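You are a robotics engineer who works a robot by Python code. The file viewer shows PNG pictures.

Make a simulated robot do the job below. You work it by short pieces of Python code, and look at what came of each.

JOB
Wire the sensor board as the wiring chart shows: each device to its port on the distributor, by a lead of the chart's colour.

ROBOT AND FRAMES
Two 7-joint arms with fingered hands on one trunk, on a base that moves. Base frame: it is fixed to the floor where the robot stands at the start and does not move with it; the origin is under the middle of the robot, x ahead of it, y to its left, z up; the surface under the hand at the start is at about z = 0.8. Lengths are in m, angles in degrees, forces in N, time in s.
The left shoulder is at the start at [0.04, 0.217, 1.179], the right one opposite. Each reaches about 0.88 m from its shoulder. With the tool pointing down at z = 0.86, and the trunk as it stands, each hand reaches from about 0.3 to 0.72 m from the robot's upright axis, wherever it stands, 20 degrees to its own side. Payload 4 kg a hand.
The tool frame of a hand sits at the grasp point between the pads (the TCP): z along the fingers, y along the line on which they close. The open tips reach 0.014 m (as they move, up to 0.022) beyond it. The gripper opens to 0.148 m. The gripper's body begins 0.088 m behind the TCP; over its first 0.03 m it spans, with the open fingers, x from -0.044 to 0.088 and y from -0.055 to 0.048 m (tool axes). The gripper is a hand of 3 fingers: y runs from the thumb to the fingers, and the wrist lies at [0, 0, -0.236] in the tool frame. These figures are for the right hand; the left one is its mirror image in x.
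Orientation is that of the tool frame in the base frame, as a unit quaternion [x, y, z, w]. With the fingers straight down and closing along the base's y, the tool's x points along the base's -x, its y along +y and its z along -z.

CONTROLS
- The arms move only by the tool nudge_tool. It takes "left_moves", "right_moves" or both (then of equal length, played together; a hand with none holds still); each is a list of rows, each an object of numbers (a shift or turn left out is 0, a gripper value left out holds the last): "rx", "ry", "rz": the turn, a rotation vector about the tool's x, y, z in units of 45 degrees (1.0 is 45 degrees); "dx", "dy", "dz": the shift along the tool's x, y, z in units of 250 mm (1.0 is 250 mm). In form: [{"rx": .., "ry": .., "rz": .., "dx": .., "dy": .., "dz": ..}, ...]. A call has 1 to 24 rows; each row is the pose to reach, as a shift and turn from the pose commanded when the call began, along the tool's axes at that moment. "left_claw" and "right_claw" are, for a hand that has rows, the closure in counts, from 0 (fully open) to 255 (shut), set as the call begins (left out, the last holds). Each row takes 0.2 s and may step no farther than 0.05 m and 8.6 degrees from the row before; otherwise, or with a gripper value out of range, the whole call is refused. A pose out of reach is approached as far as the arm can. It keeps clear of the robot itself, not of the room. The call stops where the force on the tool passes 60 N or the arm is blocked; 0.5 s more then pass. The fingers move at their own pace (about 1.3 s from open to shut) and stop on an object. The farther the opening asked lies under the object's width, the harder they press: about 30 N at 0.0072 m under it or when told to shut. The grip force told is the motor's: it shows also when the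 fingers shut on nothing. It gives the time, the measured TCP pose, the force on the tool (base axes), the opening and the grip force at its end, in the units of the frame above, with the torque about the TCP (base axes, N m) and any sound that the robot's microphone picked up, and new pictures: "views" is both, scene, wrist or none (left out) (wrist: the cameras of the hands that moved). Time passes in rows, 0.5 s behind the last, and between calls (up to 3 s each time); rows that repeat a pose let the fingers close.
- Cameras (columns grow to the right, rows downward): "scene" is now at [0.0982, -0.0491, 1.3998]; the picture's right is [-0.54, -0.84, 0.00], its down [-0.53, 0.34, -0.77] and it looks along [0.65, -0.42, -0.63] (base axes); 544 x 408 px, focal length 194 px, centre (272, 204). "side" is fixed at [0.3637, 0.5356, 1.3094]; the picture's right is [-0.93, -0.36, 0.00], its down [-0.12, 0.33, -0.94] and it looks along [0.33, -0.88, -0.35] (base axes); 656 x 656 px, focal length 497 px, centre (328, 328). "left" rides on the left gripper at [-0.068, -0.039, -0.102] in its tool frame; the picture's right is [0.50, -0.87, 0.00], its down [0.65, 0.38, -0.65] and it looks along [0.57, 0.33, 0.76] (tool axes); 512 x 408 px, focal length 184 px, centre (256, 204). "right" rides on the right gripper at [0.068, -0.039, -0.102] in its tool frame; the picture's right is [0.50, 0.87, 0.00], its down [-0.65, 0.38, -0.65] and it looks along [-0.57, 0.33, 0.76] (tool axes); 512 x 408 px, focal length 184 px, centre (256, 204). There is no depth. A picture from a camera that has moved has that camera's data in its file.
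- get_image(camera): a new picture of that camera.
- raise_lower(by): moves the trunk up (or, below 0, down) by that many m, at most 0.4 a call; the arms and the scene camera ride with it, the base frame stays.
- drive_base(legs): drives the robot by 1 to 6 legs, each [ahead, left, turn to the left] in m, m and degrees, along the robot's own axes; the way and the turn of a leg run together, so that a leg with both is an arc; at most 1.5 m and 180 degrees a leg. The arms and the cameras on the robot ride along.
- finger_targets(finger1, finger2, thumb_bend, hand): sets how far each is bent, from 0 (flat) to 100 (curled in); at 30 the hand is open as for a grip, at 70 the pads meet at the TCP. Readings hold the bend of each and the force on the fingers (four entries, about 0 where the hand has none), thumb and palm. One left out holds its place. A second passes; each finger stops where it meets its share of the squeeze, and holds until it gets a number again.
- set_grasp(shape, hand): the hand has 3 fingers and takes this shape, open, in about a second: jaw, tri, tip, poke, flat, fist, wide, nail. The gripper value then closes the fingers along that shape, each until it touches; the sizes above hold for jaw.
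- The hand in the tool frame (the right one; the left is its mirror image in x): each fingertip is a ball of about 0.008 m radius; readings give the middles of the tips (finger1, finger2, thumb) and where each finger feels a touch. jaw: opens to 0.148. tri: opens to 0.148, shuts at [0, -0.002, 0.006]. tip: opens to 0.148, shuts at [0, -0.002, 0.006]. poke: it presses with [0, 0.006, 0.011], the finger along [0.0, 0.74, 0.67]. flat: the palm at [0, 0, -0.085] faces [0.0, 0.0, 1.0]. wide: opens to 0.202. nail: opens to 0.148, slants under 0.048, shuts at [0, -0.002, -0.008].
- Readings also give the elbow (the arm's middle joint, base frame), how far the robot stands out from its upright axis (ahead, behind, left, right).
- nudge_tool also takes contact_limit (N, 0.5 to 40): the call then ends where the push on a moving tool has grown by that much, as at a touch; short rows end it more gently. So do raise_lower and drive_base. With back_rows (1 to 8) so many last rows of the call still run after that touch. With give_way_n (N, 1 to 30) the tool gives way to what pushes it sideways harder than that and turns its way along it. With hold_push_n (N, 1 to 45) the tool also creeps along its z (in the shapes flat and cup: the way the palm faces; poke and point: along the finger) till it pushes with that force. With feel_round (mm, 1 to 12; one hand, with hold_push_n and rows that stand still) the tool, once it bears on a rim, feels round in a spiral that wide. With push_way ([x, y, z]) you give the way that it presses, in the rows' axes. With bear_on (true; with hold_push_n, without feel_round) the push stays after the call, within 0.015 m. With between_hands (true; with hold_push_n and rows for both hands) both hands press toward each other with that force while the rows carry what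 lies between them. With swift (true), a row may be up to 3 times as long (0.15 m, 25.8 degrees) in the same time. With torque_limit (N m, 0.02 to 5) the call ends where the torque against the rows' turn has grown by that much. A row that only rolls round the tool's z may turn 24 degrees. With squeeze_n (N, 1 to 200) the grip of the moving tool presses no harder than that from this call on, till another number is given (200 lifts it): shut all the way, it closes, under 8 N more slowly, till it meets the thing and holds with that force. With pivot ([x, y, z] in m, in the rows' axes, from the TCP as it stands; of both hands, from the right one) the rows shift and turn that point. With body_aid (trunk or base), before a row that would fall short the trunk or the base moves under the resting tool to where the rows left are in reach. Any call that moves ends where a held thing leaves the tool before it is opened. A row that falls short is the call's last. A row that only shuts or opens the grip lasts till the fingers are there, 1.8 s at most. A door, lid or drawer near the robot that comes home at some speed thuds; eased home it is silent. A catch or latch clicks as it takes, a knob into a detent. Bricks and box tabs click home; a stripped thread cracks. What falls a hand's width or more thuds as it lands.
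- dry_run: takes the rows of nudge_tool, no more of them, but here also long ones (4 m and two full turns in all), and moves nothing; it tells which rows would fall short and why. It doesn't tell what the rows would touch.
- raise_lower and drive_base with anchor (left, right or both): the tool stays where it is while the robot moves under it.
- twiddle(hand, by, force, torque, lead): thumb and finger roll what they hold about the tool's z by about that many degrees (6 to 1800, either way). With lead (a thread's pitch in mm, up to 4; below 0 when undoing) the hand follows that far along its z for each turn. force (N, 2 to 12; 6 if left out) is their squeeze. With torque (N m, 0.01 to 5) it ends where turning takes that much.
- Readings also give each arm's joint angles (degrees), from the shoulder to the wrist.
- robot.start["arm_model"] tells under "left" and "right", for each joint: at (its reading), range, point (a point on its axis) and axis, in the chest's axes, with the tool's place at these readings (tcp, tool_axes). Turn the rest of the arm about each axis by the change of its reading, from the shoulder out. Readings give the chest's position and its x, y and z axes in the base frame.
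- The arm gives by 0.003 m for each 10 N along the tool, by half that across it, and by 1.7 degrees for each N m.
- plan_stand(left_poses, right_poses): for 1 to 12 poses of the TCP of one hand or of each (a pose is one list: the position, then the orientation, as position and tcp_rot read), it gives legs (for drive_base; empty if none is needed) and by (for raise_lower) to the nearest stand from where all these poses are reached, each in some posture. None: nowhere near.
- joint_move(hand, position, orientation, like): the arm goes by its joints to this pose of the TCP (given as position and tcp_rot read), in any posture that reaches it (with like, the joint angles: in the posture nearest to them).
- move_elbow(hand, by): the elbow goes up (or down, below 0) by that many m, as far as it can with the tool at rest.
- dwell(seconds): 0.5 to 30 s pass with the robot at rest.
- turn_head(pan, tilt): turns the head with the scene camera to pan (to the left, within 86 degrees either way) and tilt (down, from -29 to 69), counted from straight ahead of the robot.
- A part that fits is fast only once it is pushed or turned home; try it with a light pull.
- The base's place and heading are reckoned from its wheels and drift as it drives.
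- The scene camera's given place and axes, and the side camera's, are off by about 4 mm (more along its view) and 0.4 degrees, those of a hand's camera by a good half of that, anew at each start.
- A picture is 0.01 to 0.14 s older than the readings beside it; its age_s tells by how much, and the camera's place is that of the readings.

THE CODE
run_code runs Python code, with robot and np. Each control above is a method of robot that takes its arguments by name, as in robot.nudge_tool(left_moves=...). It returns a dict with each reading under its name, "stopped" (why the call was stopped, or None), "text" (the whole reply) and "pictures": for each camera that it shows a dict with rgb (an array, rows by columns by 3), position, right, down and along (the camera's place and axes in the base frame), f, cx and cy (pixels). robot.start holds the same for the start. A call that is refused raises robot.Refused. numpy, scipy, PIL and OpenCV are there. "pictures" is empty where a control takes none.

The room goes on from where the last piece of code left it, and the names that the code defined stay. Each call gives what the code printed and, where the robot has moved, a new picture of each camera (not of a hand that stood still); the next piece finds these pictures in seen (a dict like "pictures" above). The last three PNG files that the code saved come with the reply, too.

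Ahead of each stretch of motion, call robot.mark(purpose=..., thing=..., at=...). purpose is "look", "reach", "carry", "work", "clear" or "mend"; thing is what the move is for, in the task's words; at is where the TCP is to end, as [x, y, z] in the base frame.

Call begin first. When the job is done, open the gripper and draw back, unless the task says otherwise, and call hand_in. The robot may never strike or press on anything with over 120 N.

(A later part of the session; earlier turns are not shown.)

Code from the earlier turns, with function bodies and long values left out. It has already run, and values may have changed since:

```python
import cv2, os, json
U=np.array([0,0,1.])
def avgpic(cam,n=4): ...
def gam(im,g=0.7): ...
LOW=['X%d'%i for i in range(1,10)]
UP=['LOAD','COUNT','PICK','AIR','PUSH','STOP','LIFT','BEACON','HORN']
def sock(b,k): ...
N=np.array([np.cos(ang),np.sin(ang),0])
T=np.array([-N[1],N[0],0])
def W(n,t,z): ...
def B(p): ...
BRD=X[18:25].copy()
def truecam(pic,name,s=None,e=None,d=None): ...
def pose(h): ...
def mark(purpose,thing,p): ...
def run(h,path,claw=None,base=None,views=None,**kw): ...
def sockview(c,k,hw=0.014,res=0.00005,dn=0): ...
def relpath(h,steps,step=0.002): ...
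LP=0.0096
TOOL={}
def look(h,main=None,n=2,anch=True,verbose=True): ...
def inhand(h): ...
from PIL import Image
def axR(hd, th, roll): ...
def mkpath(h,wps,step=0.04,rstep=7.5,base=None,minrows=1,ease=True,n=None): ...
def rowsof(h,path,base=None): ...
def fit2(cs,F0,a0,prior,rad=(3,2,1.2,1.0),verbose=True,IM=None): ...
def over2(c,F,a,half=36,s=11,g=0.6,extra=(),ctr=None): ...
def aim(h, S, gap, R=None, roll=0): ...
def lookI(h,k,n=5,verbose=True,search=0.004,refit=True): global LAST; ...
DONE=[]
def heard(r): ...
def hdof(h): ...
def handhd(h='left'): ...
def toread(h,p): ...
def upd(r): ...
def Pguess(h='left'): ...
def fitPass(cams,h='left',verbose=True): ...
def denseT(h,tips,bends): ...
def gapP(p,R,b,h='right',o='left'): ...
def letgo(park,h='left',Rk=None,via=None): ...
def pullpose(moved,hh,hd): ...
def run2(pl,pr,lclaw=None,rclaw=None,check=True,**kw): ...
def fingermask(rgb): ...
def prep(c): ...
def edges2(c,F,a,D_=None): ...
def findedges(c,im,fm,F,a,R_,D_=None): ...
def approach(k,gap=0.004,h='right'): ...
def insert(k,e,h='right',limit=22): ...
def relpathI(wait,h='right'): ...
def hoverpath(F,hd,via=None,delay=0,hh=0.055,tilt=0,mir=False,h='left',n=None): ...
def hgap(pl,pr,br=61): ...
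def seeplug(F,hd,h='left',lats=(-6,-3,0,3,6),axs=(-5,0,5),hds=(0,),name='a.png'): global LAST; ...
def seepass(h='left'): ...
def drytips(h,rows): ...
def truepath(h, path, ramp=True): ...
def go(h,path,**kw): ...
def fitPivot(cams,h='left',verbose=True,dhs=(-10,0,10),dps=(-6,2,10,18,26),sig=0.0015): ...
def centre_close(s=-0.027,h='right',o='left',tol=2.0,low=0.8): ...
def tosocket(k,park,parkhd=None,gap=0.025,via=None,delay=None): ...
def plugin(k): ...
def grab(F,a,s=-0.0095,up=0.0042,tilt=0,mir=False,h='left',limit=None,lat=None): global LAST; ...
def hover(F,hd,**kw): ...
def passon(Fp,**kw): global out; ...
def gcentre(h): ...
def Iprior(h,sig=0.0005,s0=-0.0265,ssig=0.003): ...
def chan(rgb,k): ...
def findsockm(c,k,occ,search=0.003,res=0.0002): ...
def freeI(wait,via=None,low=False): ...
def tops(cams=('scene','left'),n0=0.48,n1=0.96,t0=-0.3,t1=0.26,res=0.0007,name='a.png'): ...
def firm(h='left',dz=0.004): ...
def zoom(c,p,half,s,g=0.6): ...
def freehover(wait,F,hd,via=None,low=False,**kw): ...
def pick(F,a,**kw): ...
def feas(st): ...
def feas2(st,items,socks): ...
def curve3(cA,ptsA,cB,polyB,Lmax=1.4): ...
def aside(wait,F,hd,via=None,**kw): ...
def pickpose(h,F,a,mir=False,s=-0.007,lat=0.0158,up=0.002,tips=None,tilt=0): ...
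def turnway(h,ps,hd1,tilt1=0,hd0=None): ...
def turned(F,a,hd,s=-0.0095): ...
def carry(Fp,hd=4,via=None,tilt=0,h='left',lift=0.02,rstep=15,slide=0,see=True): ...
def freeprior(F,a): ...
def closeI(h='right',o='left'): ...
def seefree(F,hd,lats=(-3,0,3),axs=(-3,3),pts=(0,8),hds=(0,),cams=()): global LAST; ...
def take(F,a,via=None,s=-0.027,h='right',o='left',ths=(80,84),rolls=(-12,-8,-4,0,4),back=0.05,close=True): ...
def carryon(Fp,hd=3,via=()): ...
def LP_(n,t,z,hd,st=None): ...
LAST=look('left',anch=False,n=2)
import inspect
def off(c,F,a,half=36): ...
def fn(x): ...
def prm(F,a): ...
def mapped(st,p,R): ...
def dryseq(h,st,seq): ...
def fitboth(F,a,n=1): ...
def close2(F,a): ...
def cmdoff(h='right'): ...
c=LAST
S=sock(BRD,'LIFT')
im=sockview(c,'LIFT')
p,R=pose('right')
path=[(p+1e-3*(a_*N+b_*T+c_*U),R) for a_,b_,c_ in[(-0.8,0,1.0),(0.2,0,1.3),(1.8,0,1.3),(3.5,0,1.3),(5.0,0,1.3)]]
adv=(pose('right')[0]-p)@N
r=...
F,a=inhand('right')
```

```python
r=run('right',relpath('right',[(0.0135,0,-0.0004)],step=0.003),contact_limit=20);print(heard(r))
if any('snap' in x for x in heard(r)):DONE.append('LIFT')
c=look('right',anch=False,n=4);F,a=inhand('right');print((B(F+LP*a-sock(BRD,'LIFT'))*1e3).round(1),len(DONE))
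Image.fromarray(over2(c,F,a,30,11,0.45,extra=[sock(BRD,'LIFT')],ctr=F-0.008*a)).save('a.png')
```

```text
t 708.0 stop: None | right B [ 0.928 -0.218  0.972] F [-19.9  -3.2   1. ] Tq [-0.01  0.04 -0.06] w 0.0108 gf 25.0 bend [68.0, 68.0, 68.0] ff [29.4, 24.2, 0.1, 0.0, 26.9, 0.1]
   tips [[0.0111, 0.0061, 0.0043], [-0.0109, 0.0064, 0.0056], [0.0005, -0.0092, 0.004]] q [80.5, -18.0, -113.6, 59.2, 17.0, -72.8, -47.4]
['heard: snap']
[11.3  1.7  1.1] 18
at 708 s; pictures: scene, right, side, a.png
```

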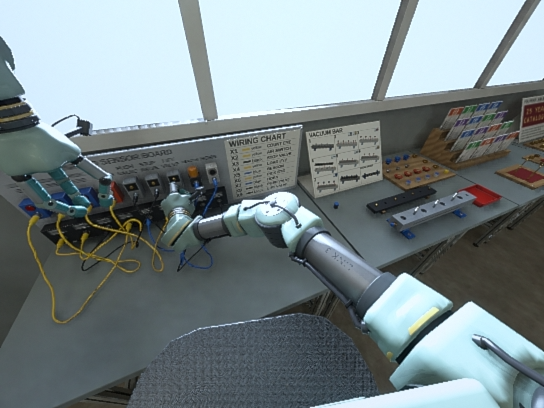

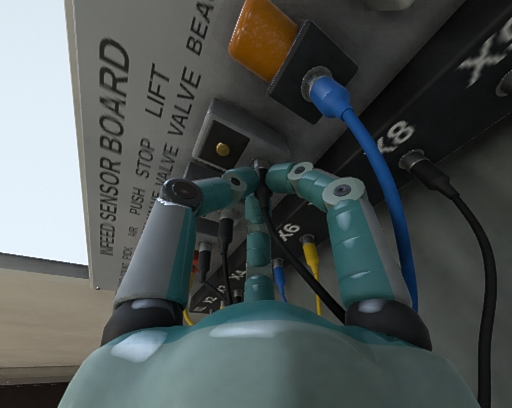

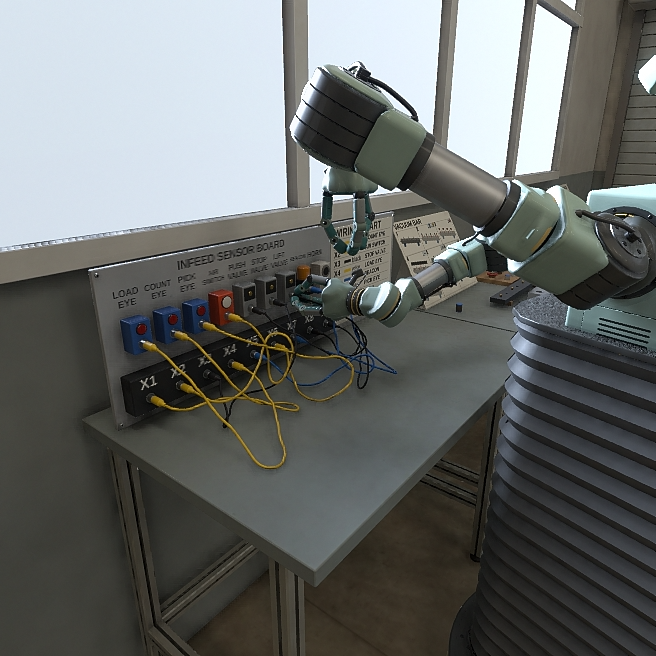

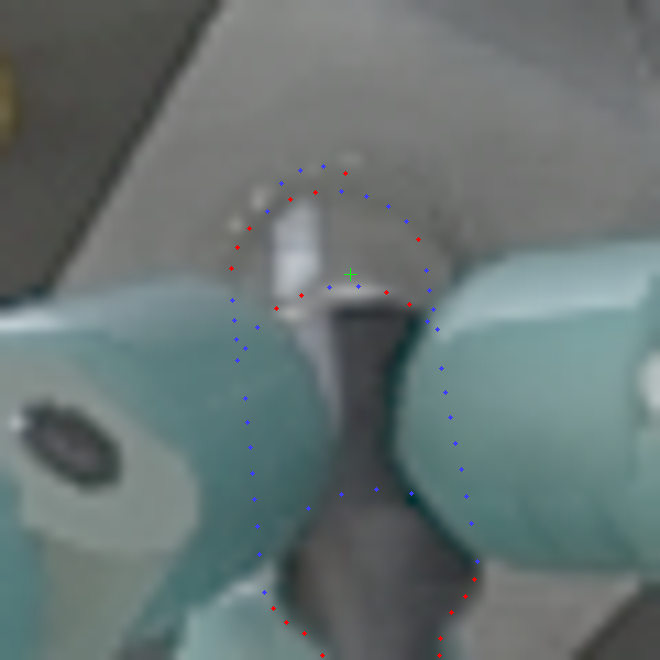

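```python
r=freeI((W(0.76,-0.50,1.08),axR(-4,80,0)),via=[(W(0.795,-0.29,1.05),axR(0,80,0))])
cs=truecam(avgpic('side',8),'side');cc=truecam(avgpic('scene',8),'scene');cl=look('left',anch=False,n=4);cr=look('right',anch=False,n=4)
Image.fromarray(gam(cs['rgb'],0.7)).crop((95,255,425,485)).resize((1650,1150),Image.LANCZOS).save('a.png')
Image.fromarray(gam(cc['rgb'],0.7)).crop((5,120,315,335)).resize((1550,1075),Image.LANCZOS).save('b.png')
Image.fromarray(np.hstack([gam(cl['rgb'],0.7),gam(cr['rgb'],0.7)])).resize((2048,816),Image.LANCZOS).save('c.png')
```

```text
cmd corr [-7.   0.6 -0.6]
t 711.6 stop: None | right B [ 0.76  -0.501  1.079] F [ 0.1 -0.8 -0.8] Tq [ 0.01 -0.02 -0.01] w 0.0327 gf 0.1 bend [61.0, 61.0, 61.0] ff [0.0, 0.0, 0.0, 0.1, 0.0, 0.0]
   tips [[0.0211, 0.0124, 0.0061], [-0.0214, 0.0116, 0.0063], [0.0004, -0.0241, 0.0057]] q [86.7, 34.3, -97.0, 131.5, 34.8, -104.9, -52.9]
hand gap 98 []
at 712 s; pictures: scene, right, side, a.png, b.png
```

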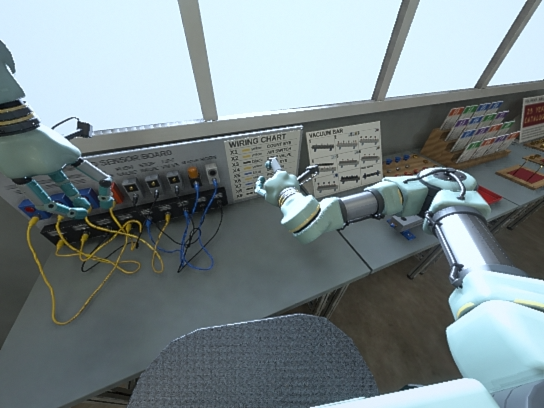

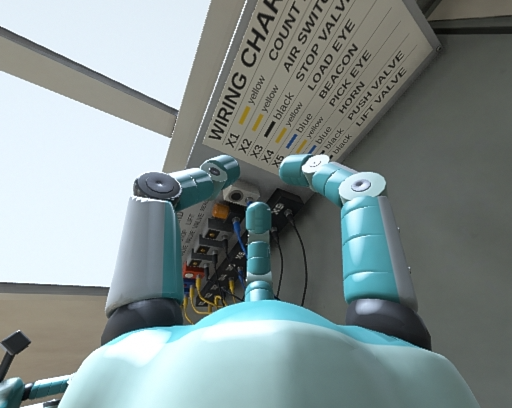

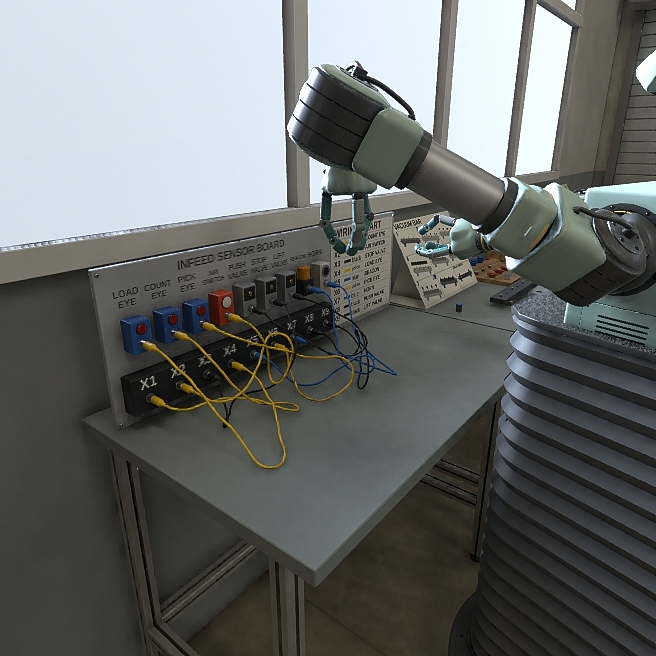

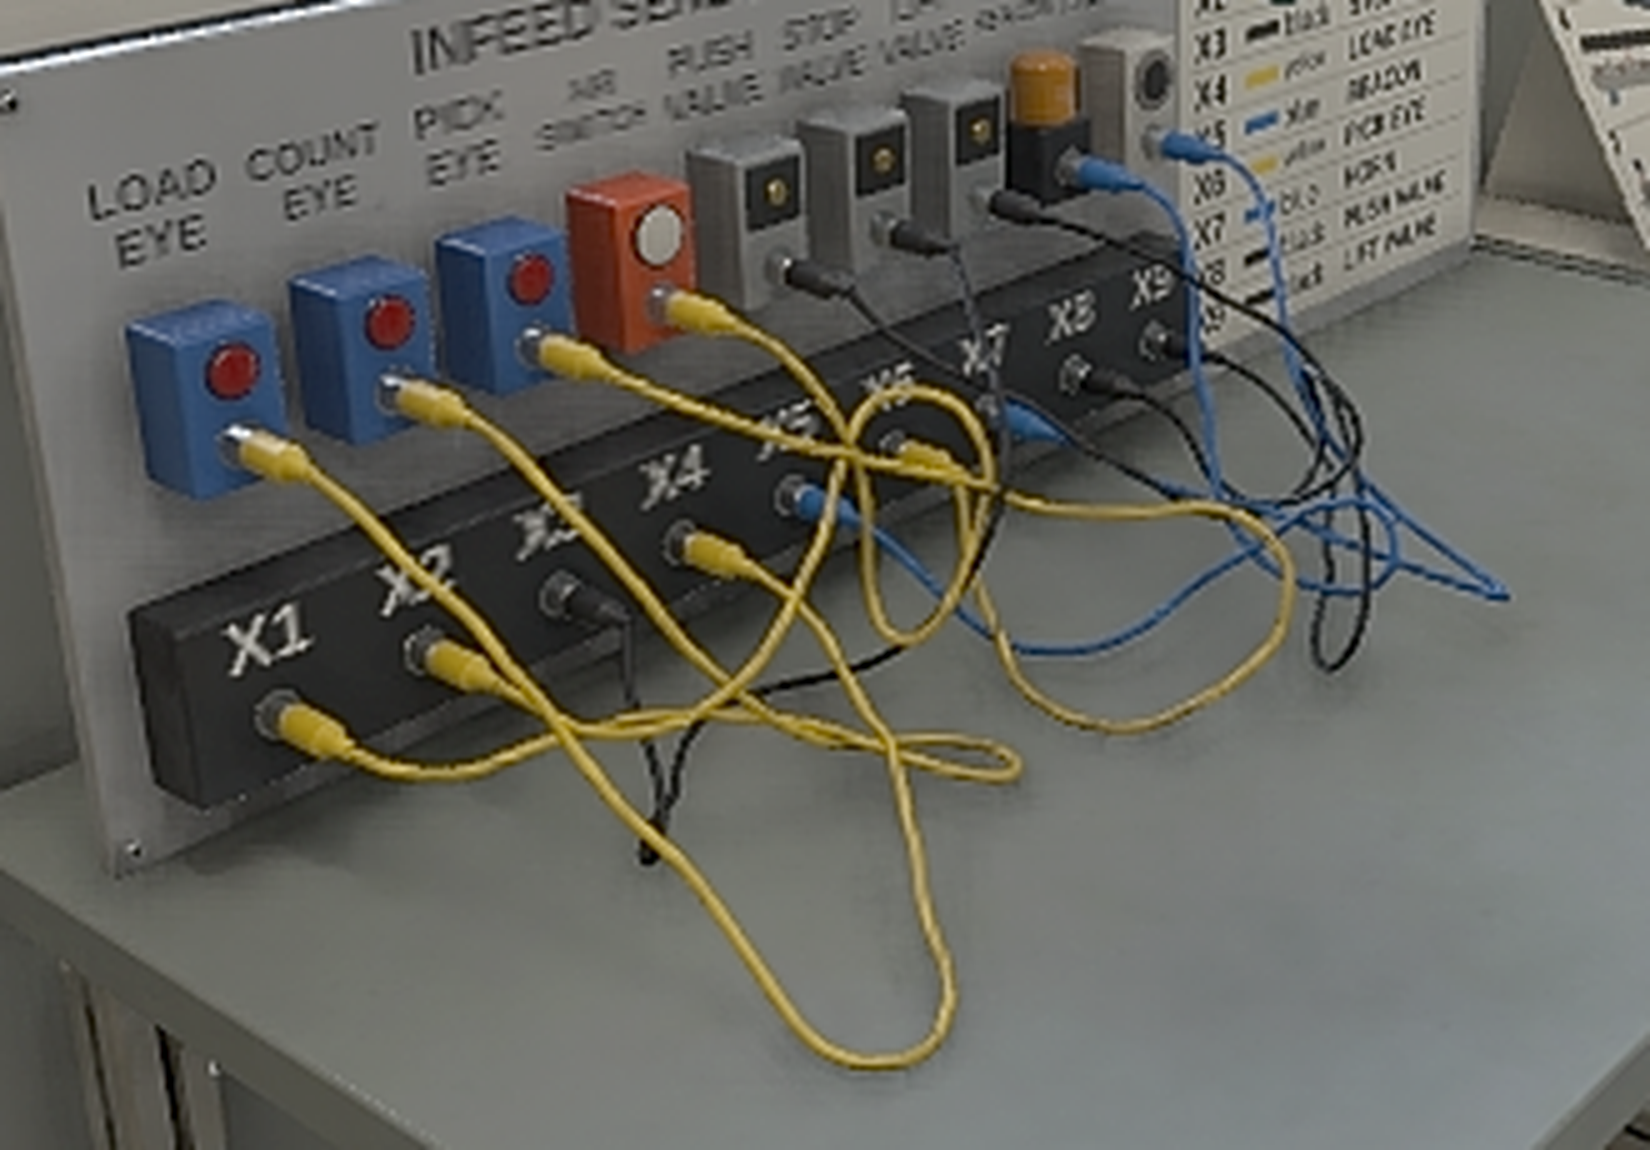

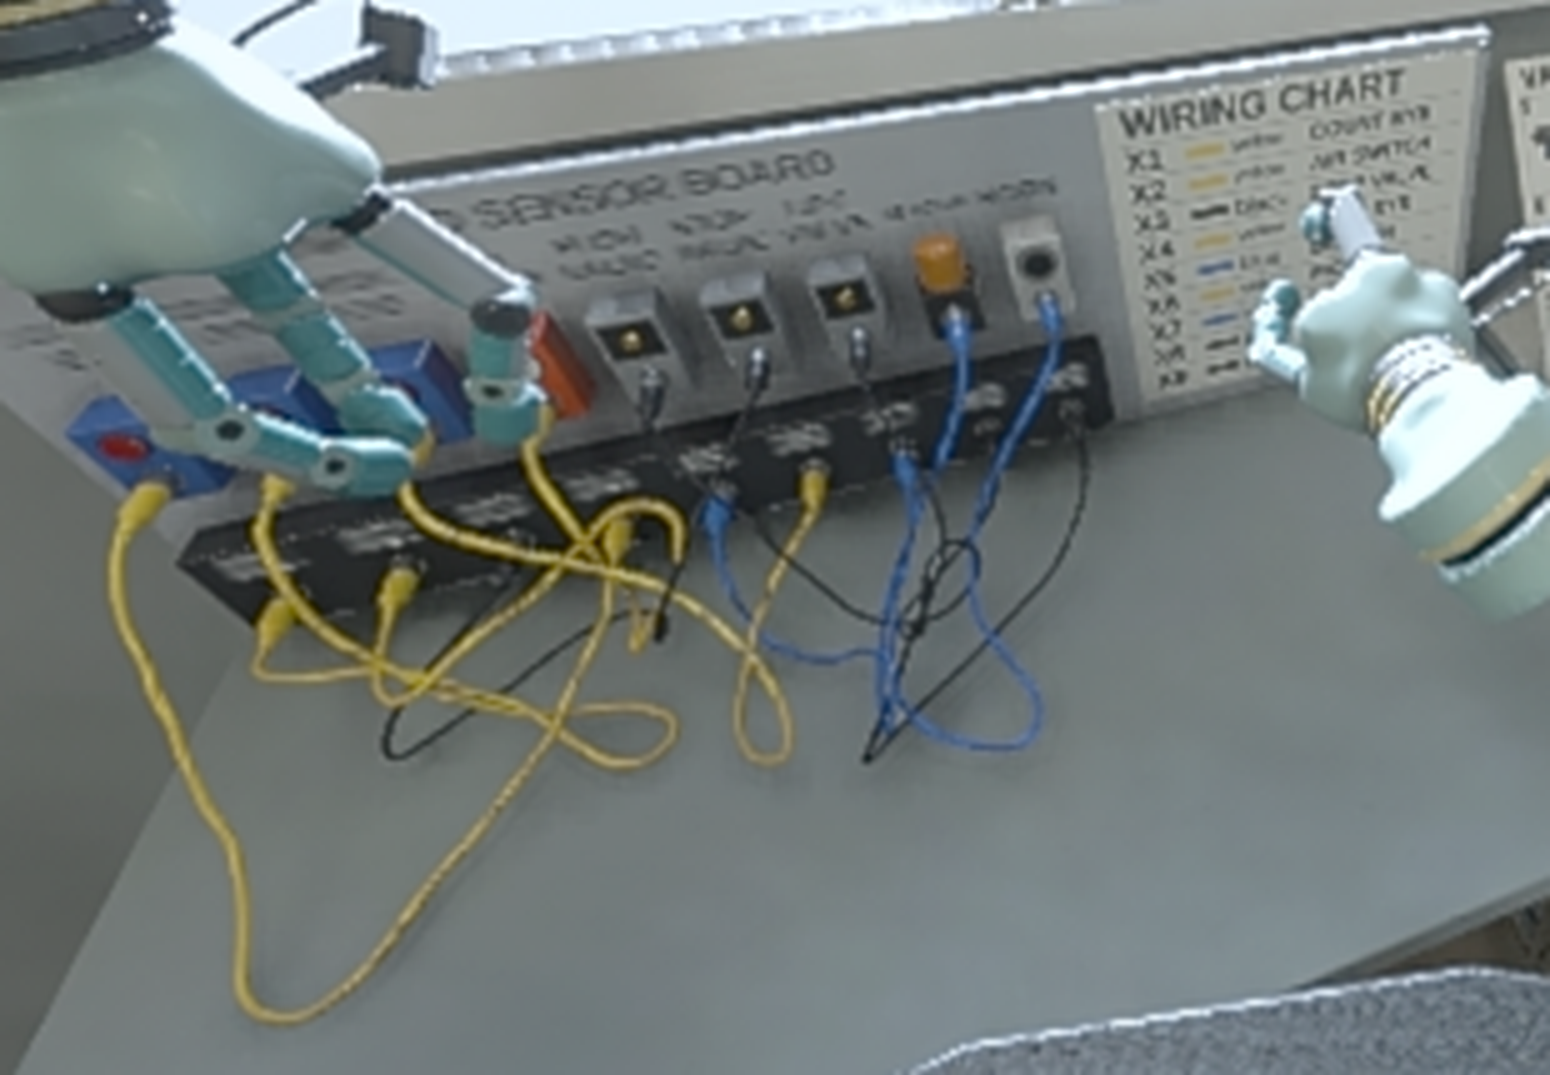

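```python
tiles=[]
for row in (UP,LOW):
    ims=[]
    for k in row:
        S=sock(BRD,k);im=over2(cs,S,N,17,6,0.55,ctr=S-0.018*N);cv2.putText(im,k,(4,16),0,0.55,(0,255,0),1);ims.append(im)
    tiles.append(np.hstack(ims))
    tiles.append(np.hstack([zoom(cs,sock(BRD,k)-0.018*N,17,6,0.55) for k in row]))
Image.fromarray(np.vstack(tiles)).save('a.png')
def prs(S):
    return lambda F,a:np.r_[(F-S)@T/0.001,(F-S)@U/0.001,(F-S)@N/0.01,(a-N)/0.03]
IM=[prep(cs)]
for k in UP+LOW:
    S=sock(BRD,k);b=max([fit2([cs],S-d*N,N,prs(S),rad=(1.5,1.0),verbose=False,IM=IM) for d in(-0.002,0,0.002,0.005)],key=lambda t:t[2])
    print(k,'nut-face %.1f mm'%((b[0]-S)@N*1e3),'score %.0f'%b[2],end=' | ')
```

```text
LOAD nut-face 0.9 mm score 52 | COUNT nut-face 0.8 mm score 49 | PICK nut-face 0.5 mm score 53 | AIR nut-face 2.0 mm score 52 | PUSH nut-face -0.7 mm score 37 | STOP nut-face 1.7 mm score 41 | LIFT nut-face -0.9 mm score 38 | BEACON nut-face 2.5 mm score 37 | HORN nut-face 0.4 mm score 41 | X1 nut-face 2.6 mm score 48 | X2 nut-face 2.8 mm score 58 | X3 nut-face -1.2 mm score 44 | X4 nut-face -1.7 mm score 53 | X5 nut-face 3.2 mm score 46 | X6 nut-face 2.2 mm score 42 | X7 nut-face 2.6 mm score 39 | X8 nut-face -1.6 mm score 39 | X9 nut-face -1.2 mm score 39 |
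at 712 s; pictures: a.png
```

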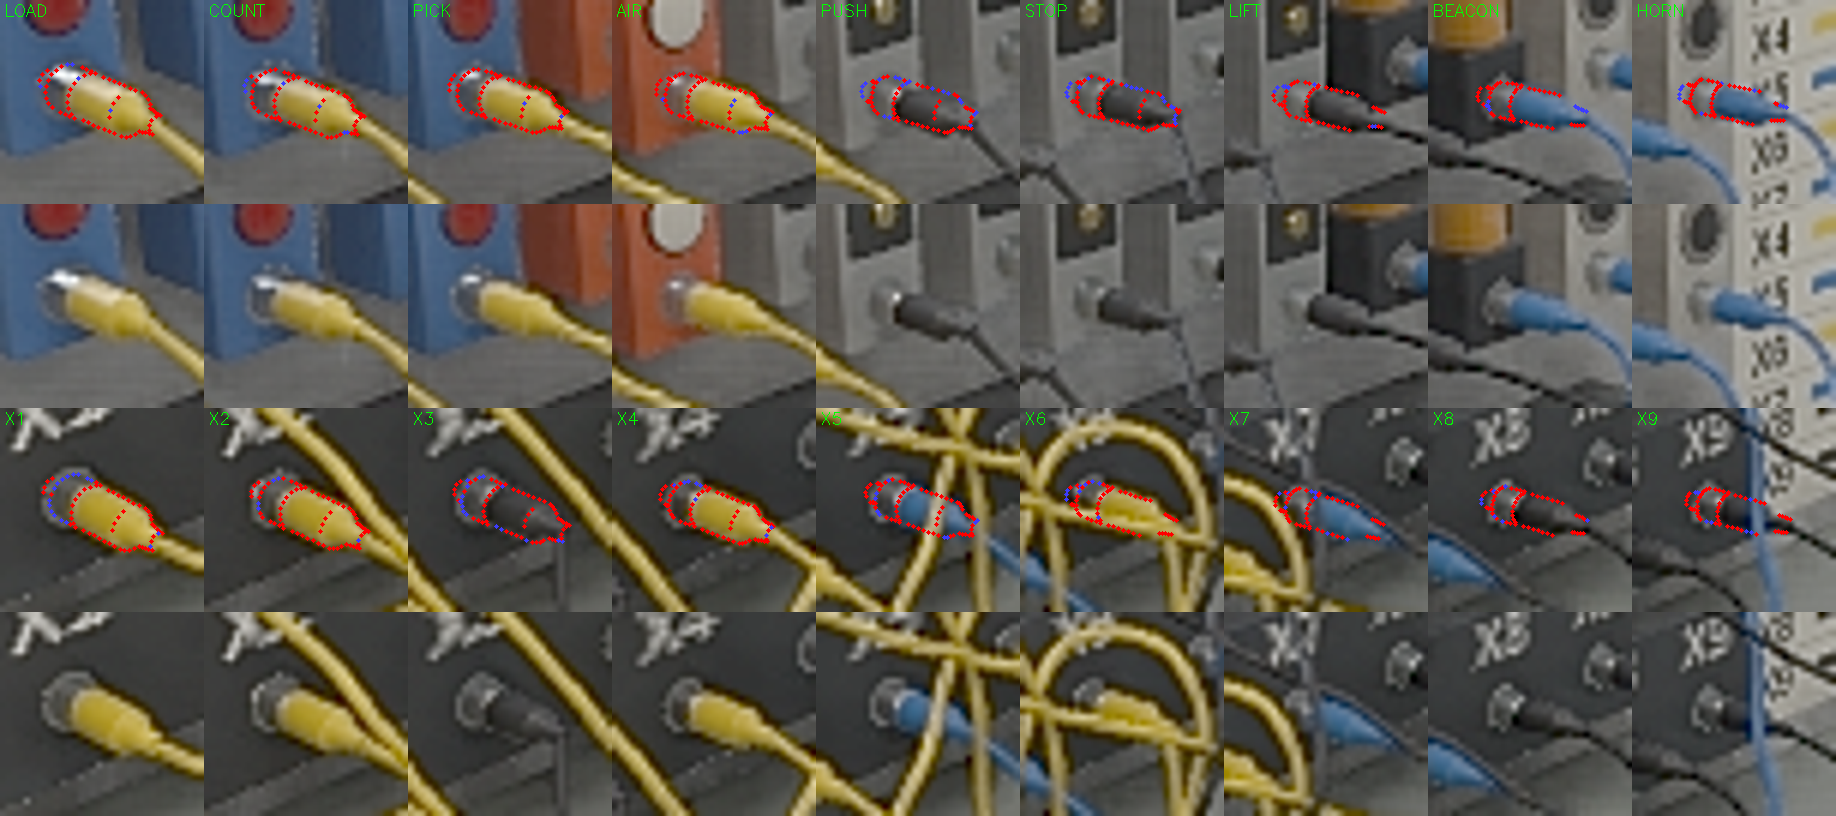

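```python
pl0,Rl0=pose('left');pr0,Rr0=pose('right')
gl=W(0.64,-0.04,1.15);gr=W(0.735,-0.58,1.10)
pl=mkpath('left',[(gl,Rl0)],step=0.02,n=6);pr=mkpath('right',[(gr,Rr0)],step=0.02,n=6)
t=robot.dry_run(left_moves=rowsof('left',pl),right_moves=rowsof('right',pr))['text'];print(t[:200])
if 'fall short' not in t:
    mark('clear','wired sensor board',gr);r=run2(pl,pr,lclaw=0,rclaw=0);print(heard(r))
cs=truecam(avgpic('side',4),'side')
Image.fromarray(gam(cs['rgb'],0.7)).crop((80,200,480,490)).resize((1600,1160),Image.LANCZOS).save('a.png')
```

```text
every row is in reach
left fingertips at the last pose, as now bent (base frame): [[0.611, -0.23, 1.144], [0.595, -0.226, 1.144], [0.593, -0.264, 1.145]]
right fingertips at the last pose, as now bent
t 713.4 stop: None | left B [ 0.639 -0.04   1.149] F [-0.7  0.4 -0.2] Tq [0.05 0.02 0.  ] w 0.1478 gf 0.0 bend [30.0, 30.0, 30.0] ff [0.1, 0.1, 0.0, 0.0, 0.0, 0.0]
   tips [[-0.0717, 0.0412, 0.0065], [0.0713, 0.0411, 0.0058], [-0.0001, -0.0823, 0.0055]] q [145.7, 63.5, -117.5, 116.4, -102.8, 125.3, -70.0]
t 713.4 stop: None | right B [ 0.733 -0.579  1.1  ] F [-0.2 -0.7  0.8] Tq [-0.03  0.01  0.  ] w 0.1472 gf 0.2 bend [30.0, 30.0, 30.0] ff [0.1, 0.1, 0.1, 0.0, 0.0, 0.0]
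   tips [[0.071, 0.0412, 0.0059], [-0.0717, 0.0411, 0.006], [0.0006, -0.0822, 0.0062]] q [91.3, 49.7, -98.6, 136.1, 30.6, -90.3, -60.0]
[]
at 713 s; pictures: scene, right, left, side, a.png
```

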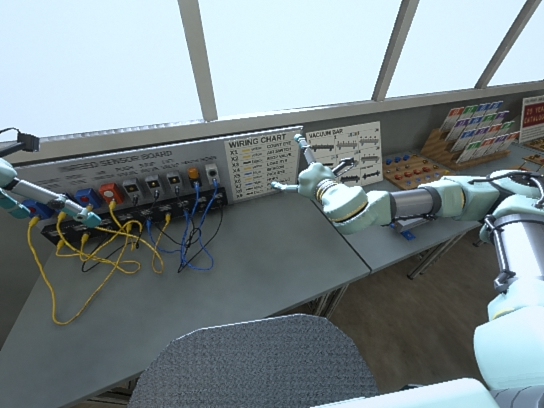

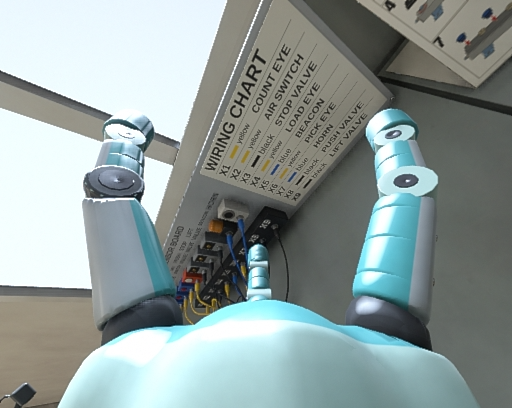

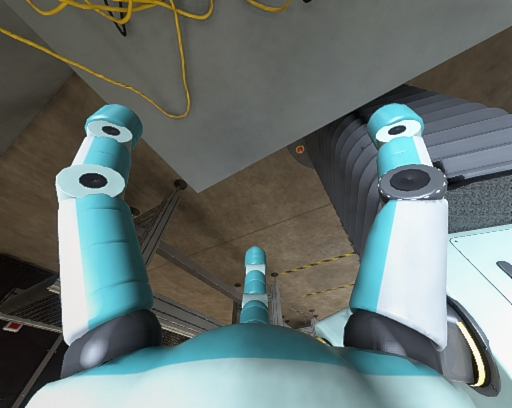

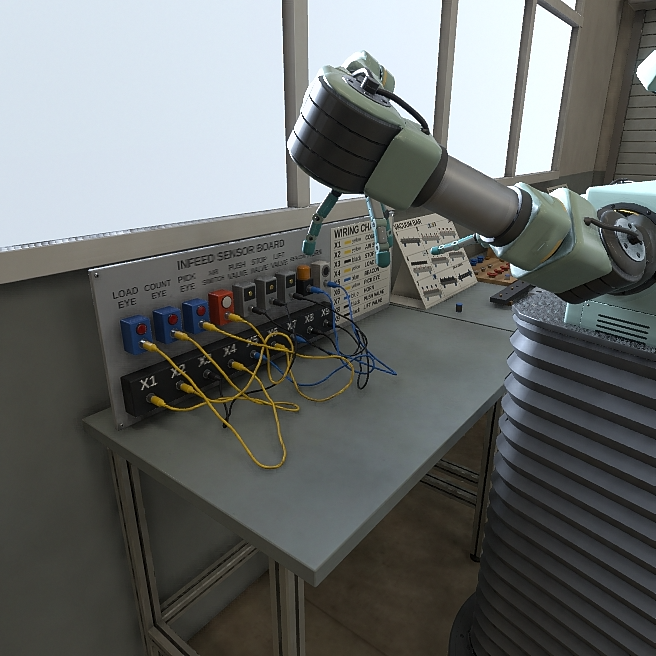

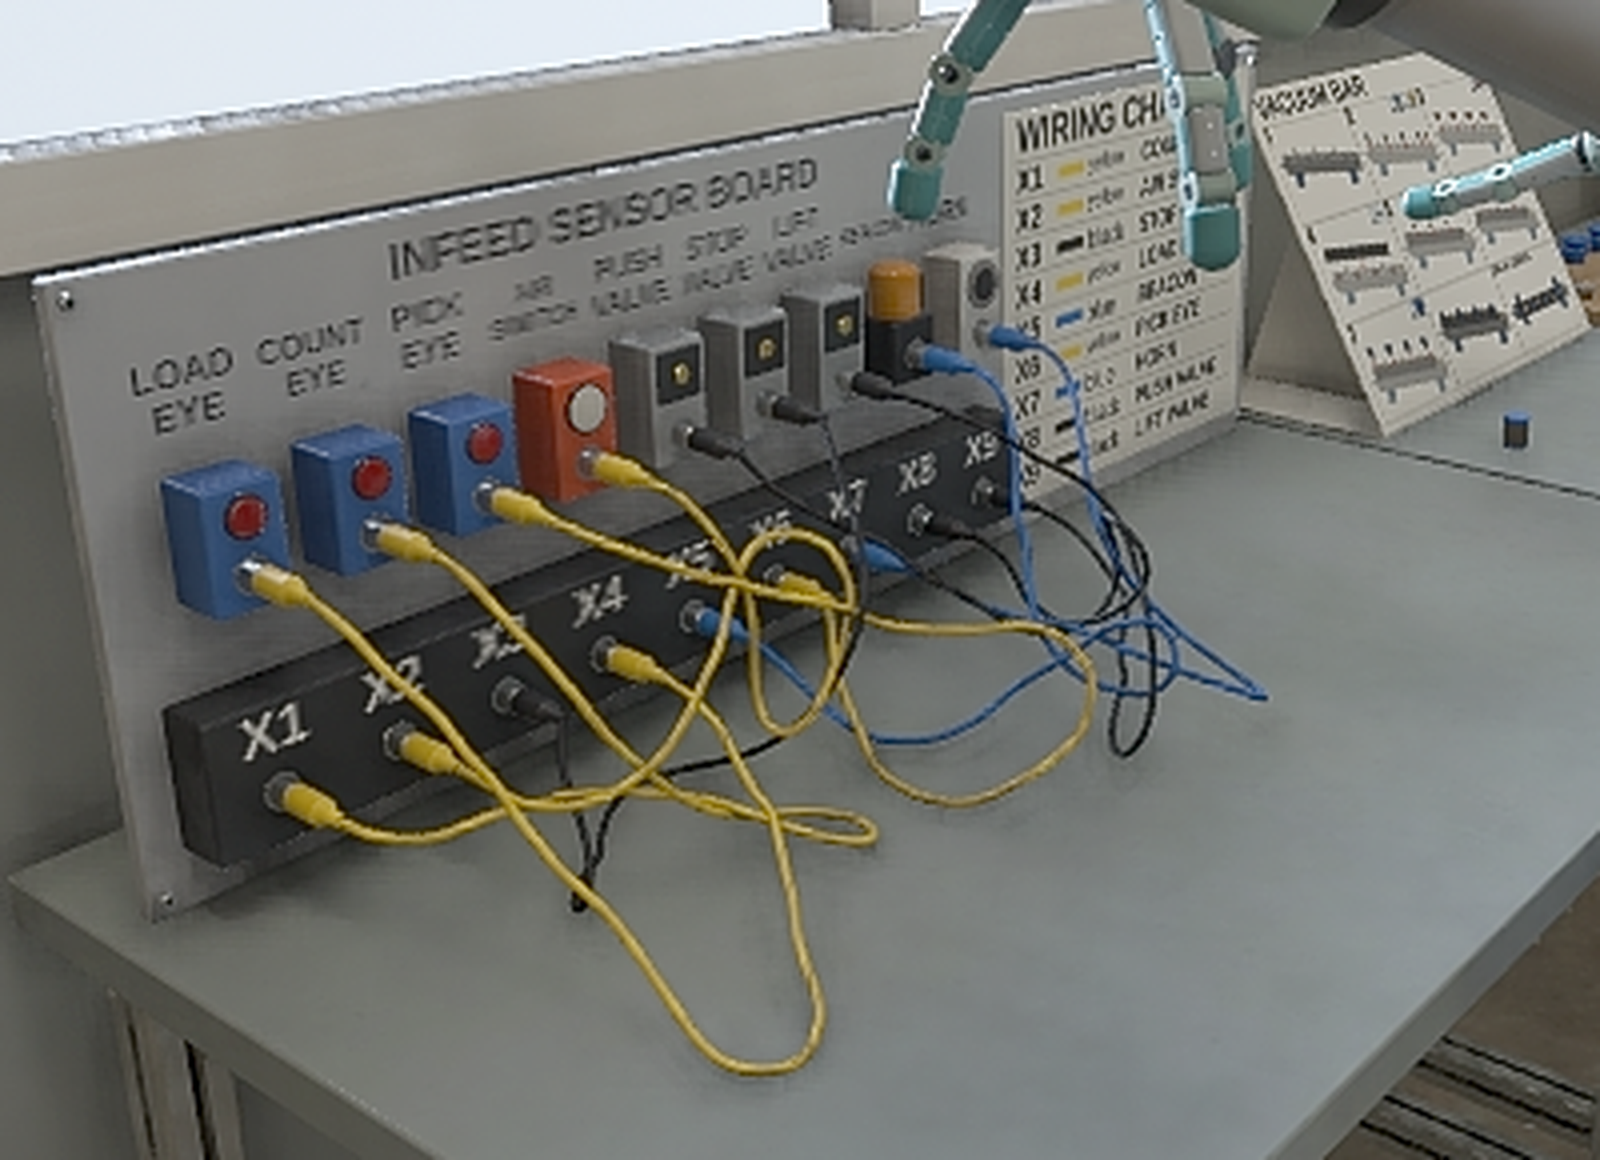

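Request:
hand_in()

```text
Handed in.
```

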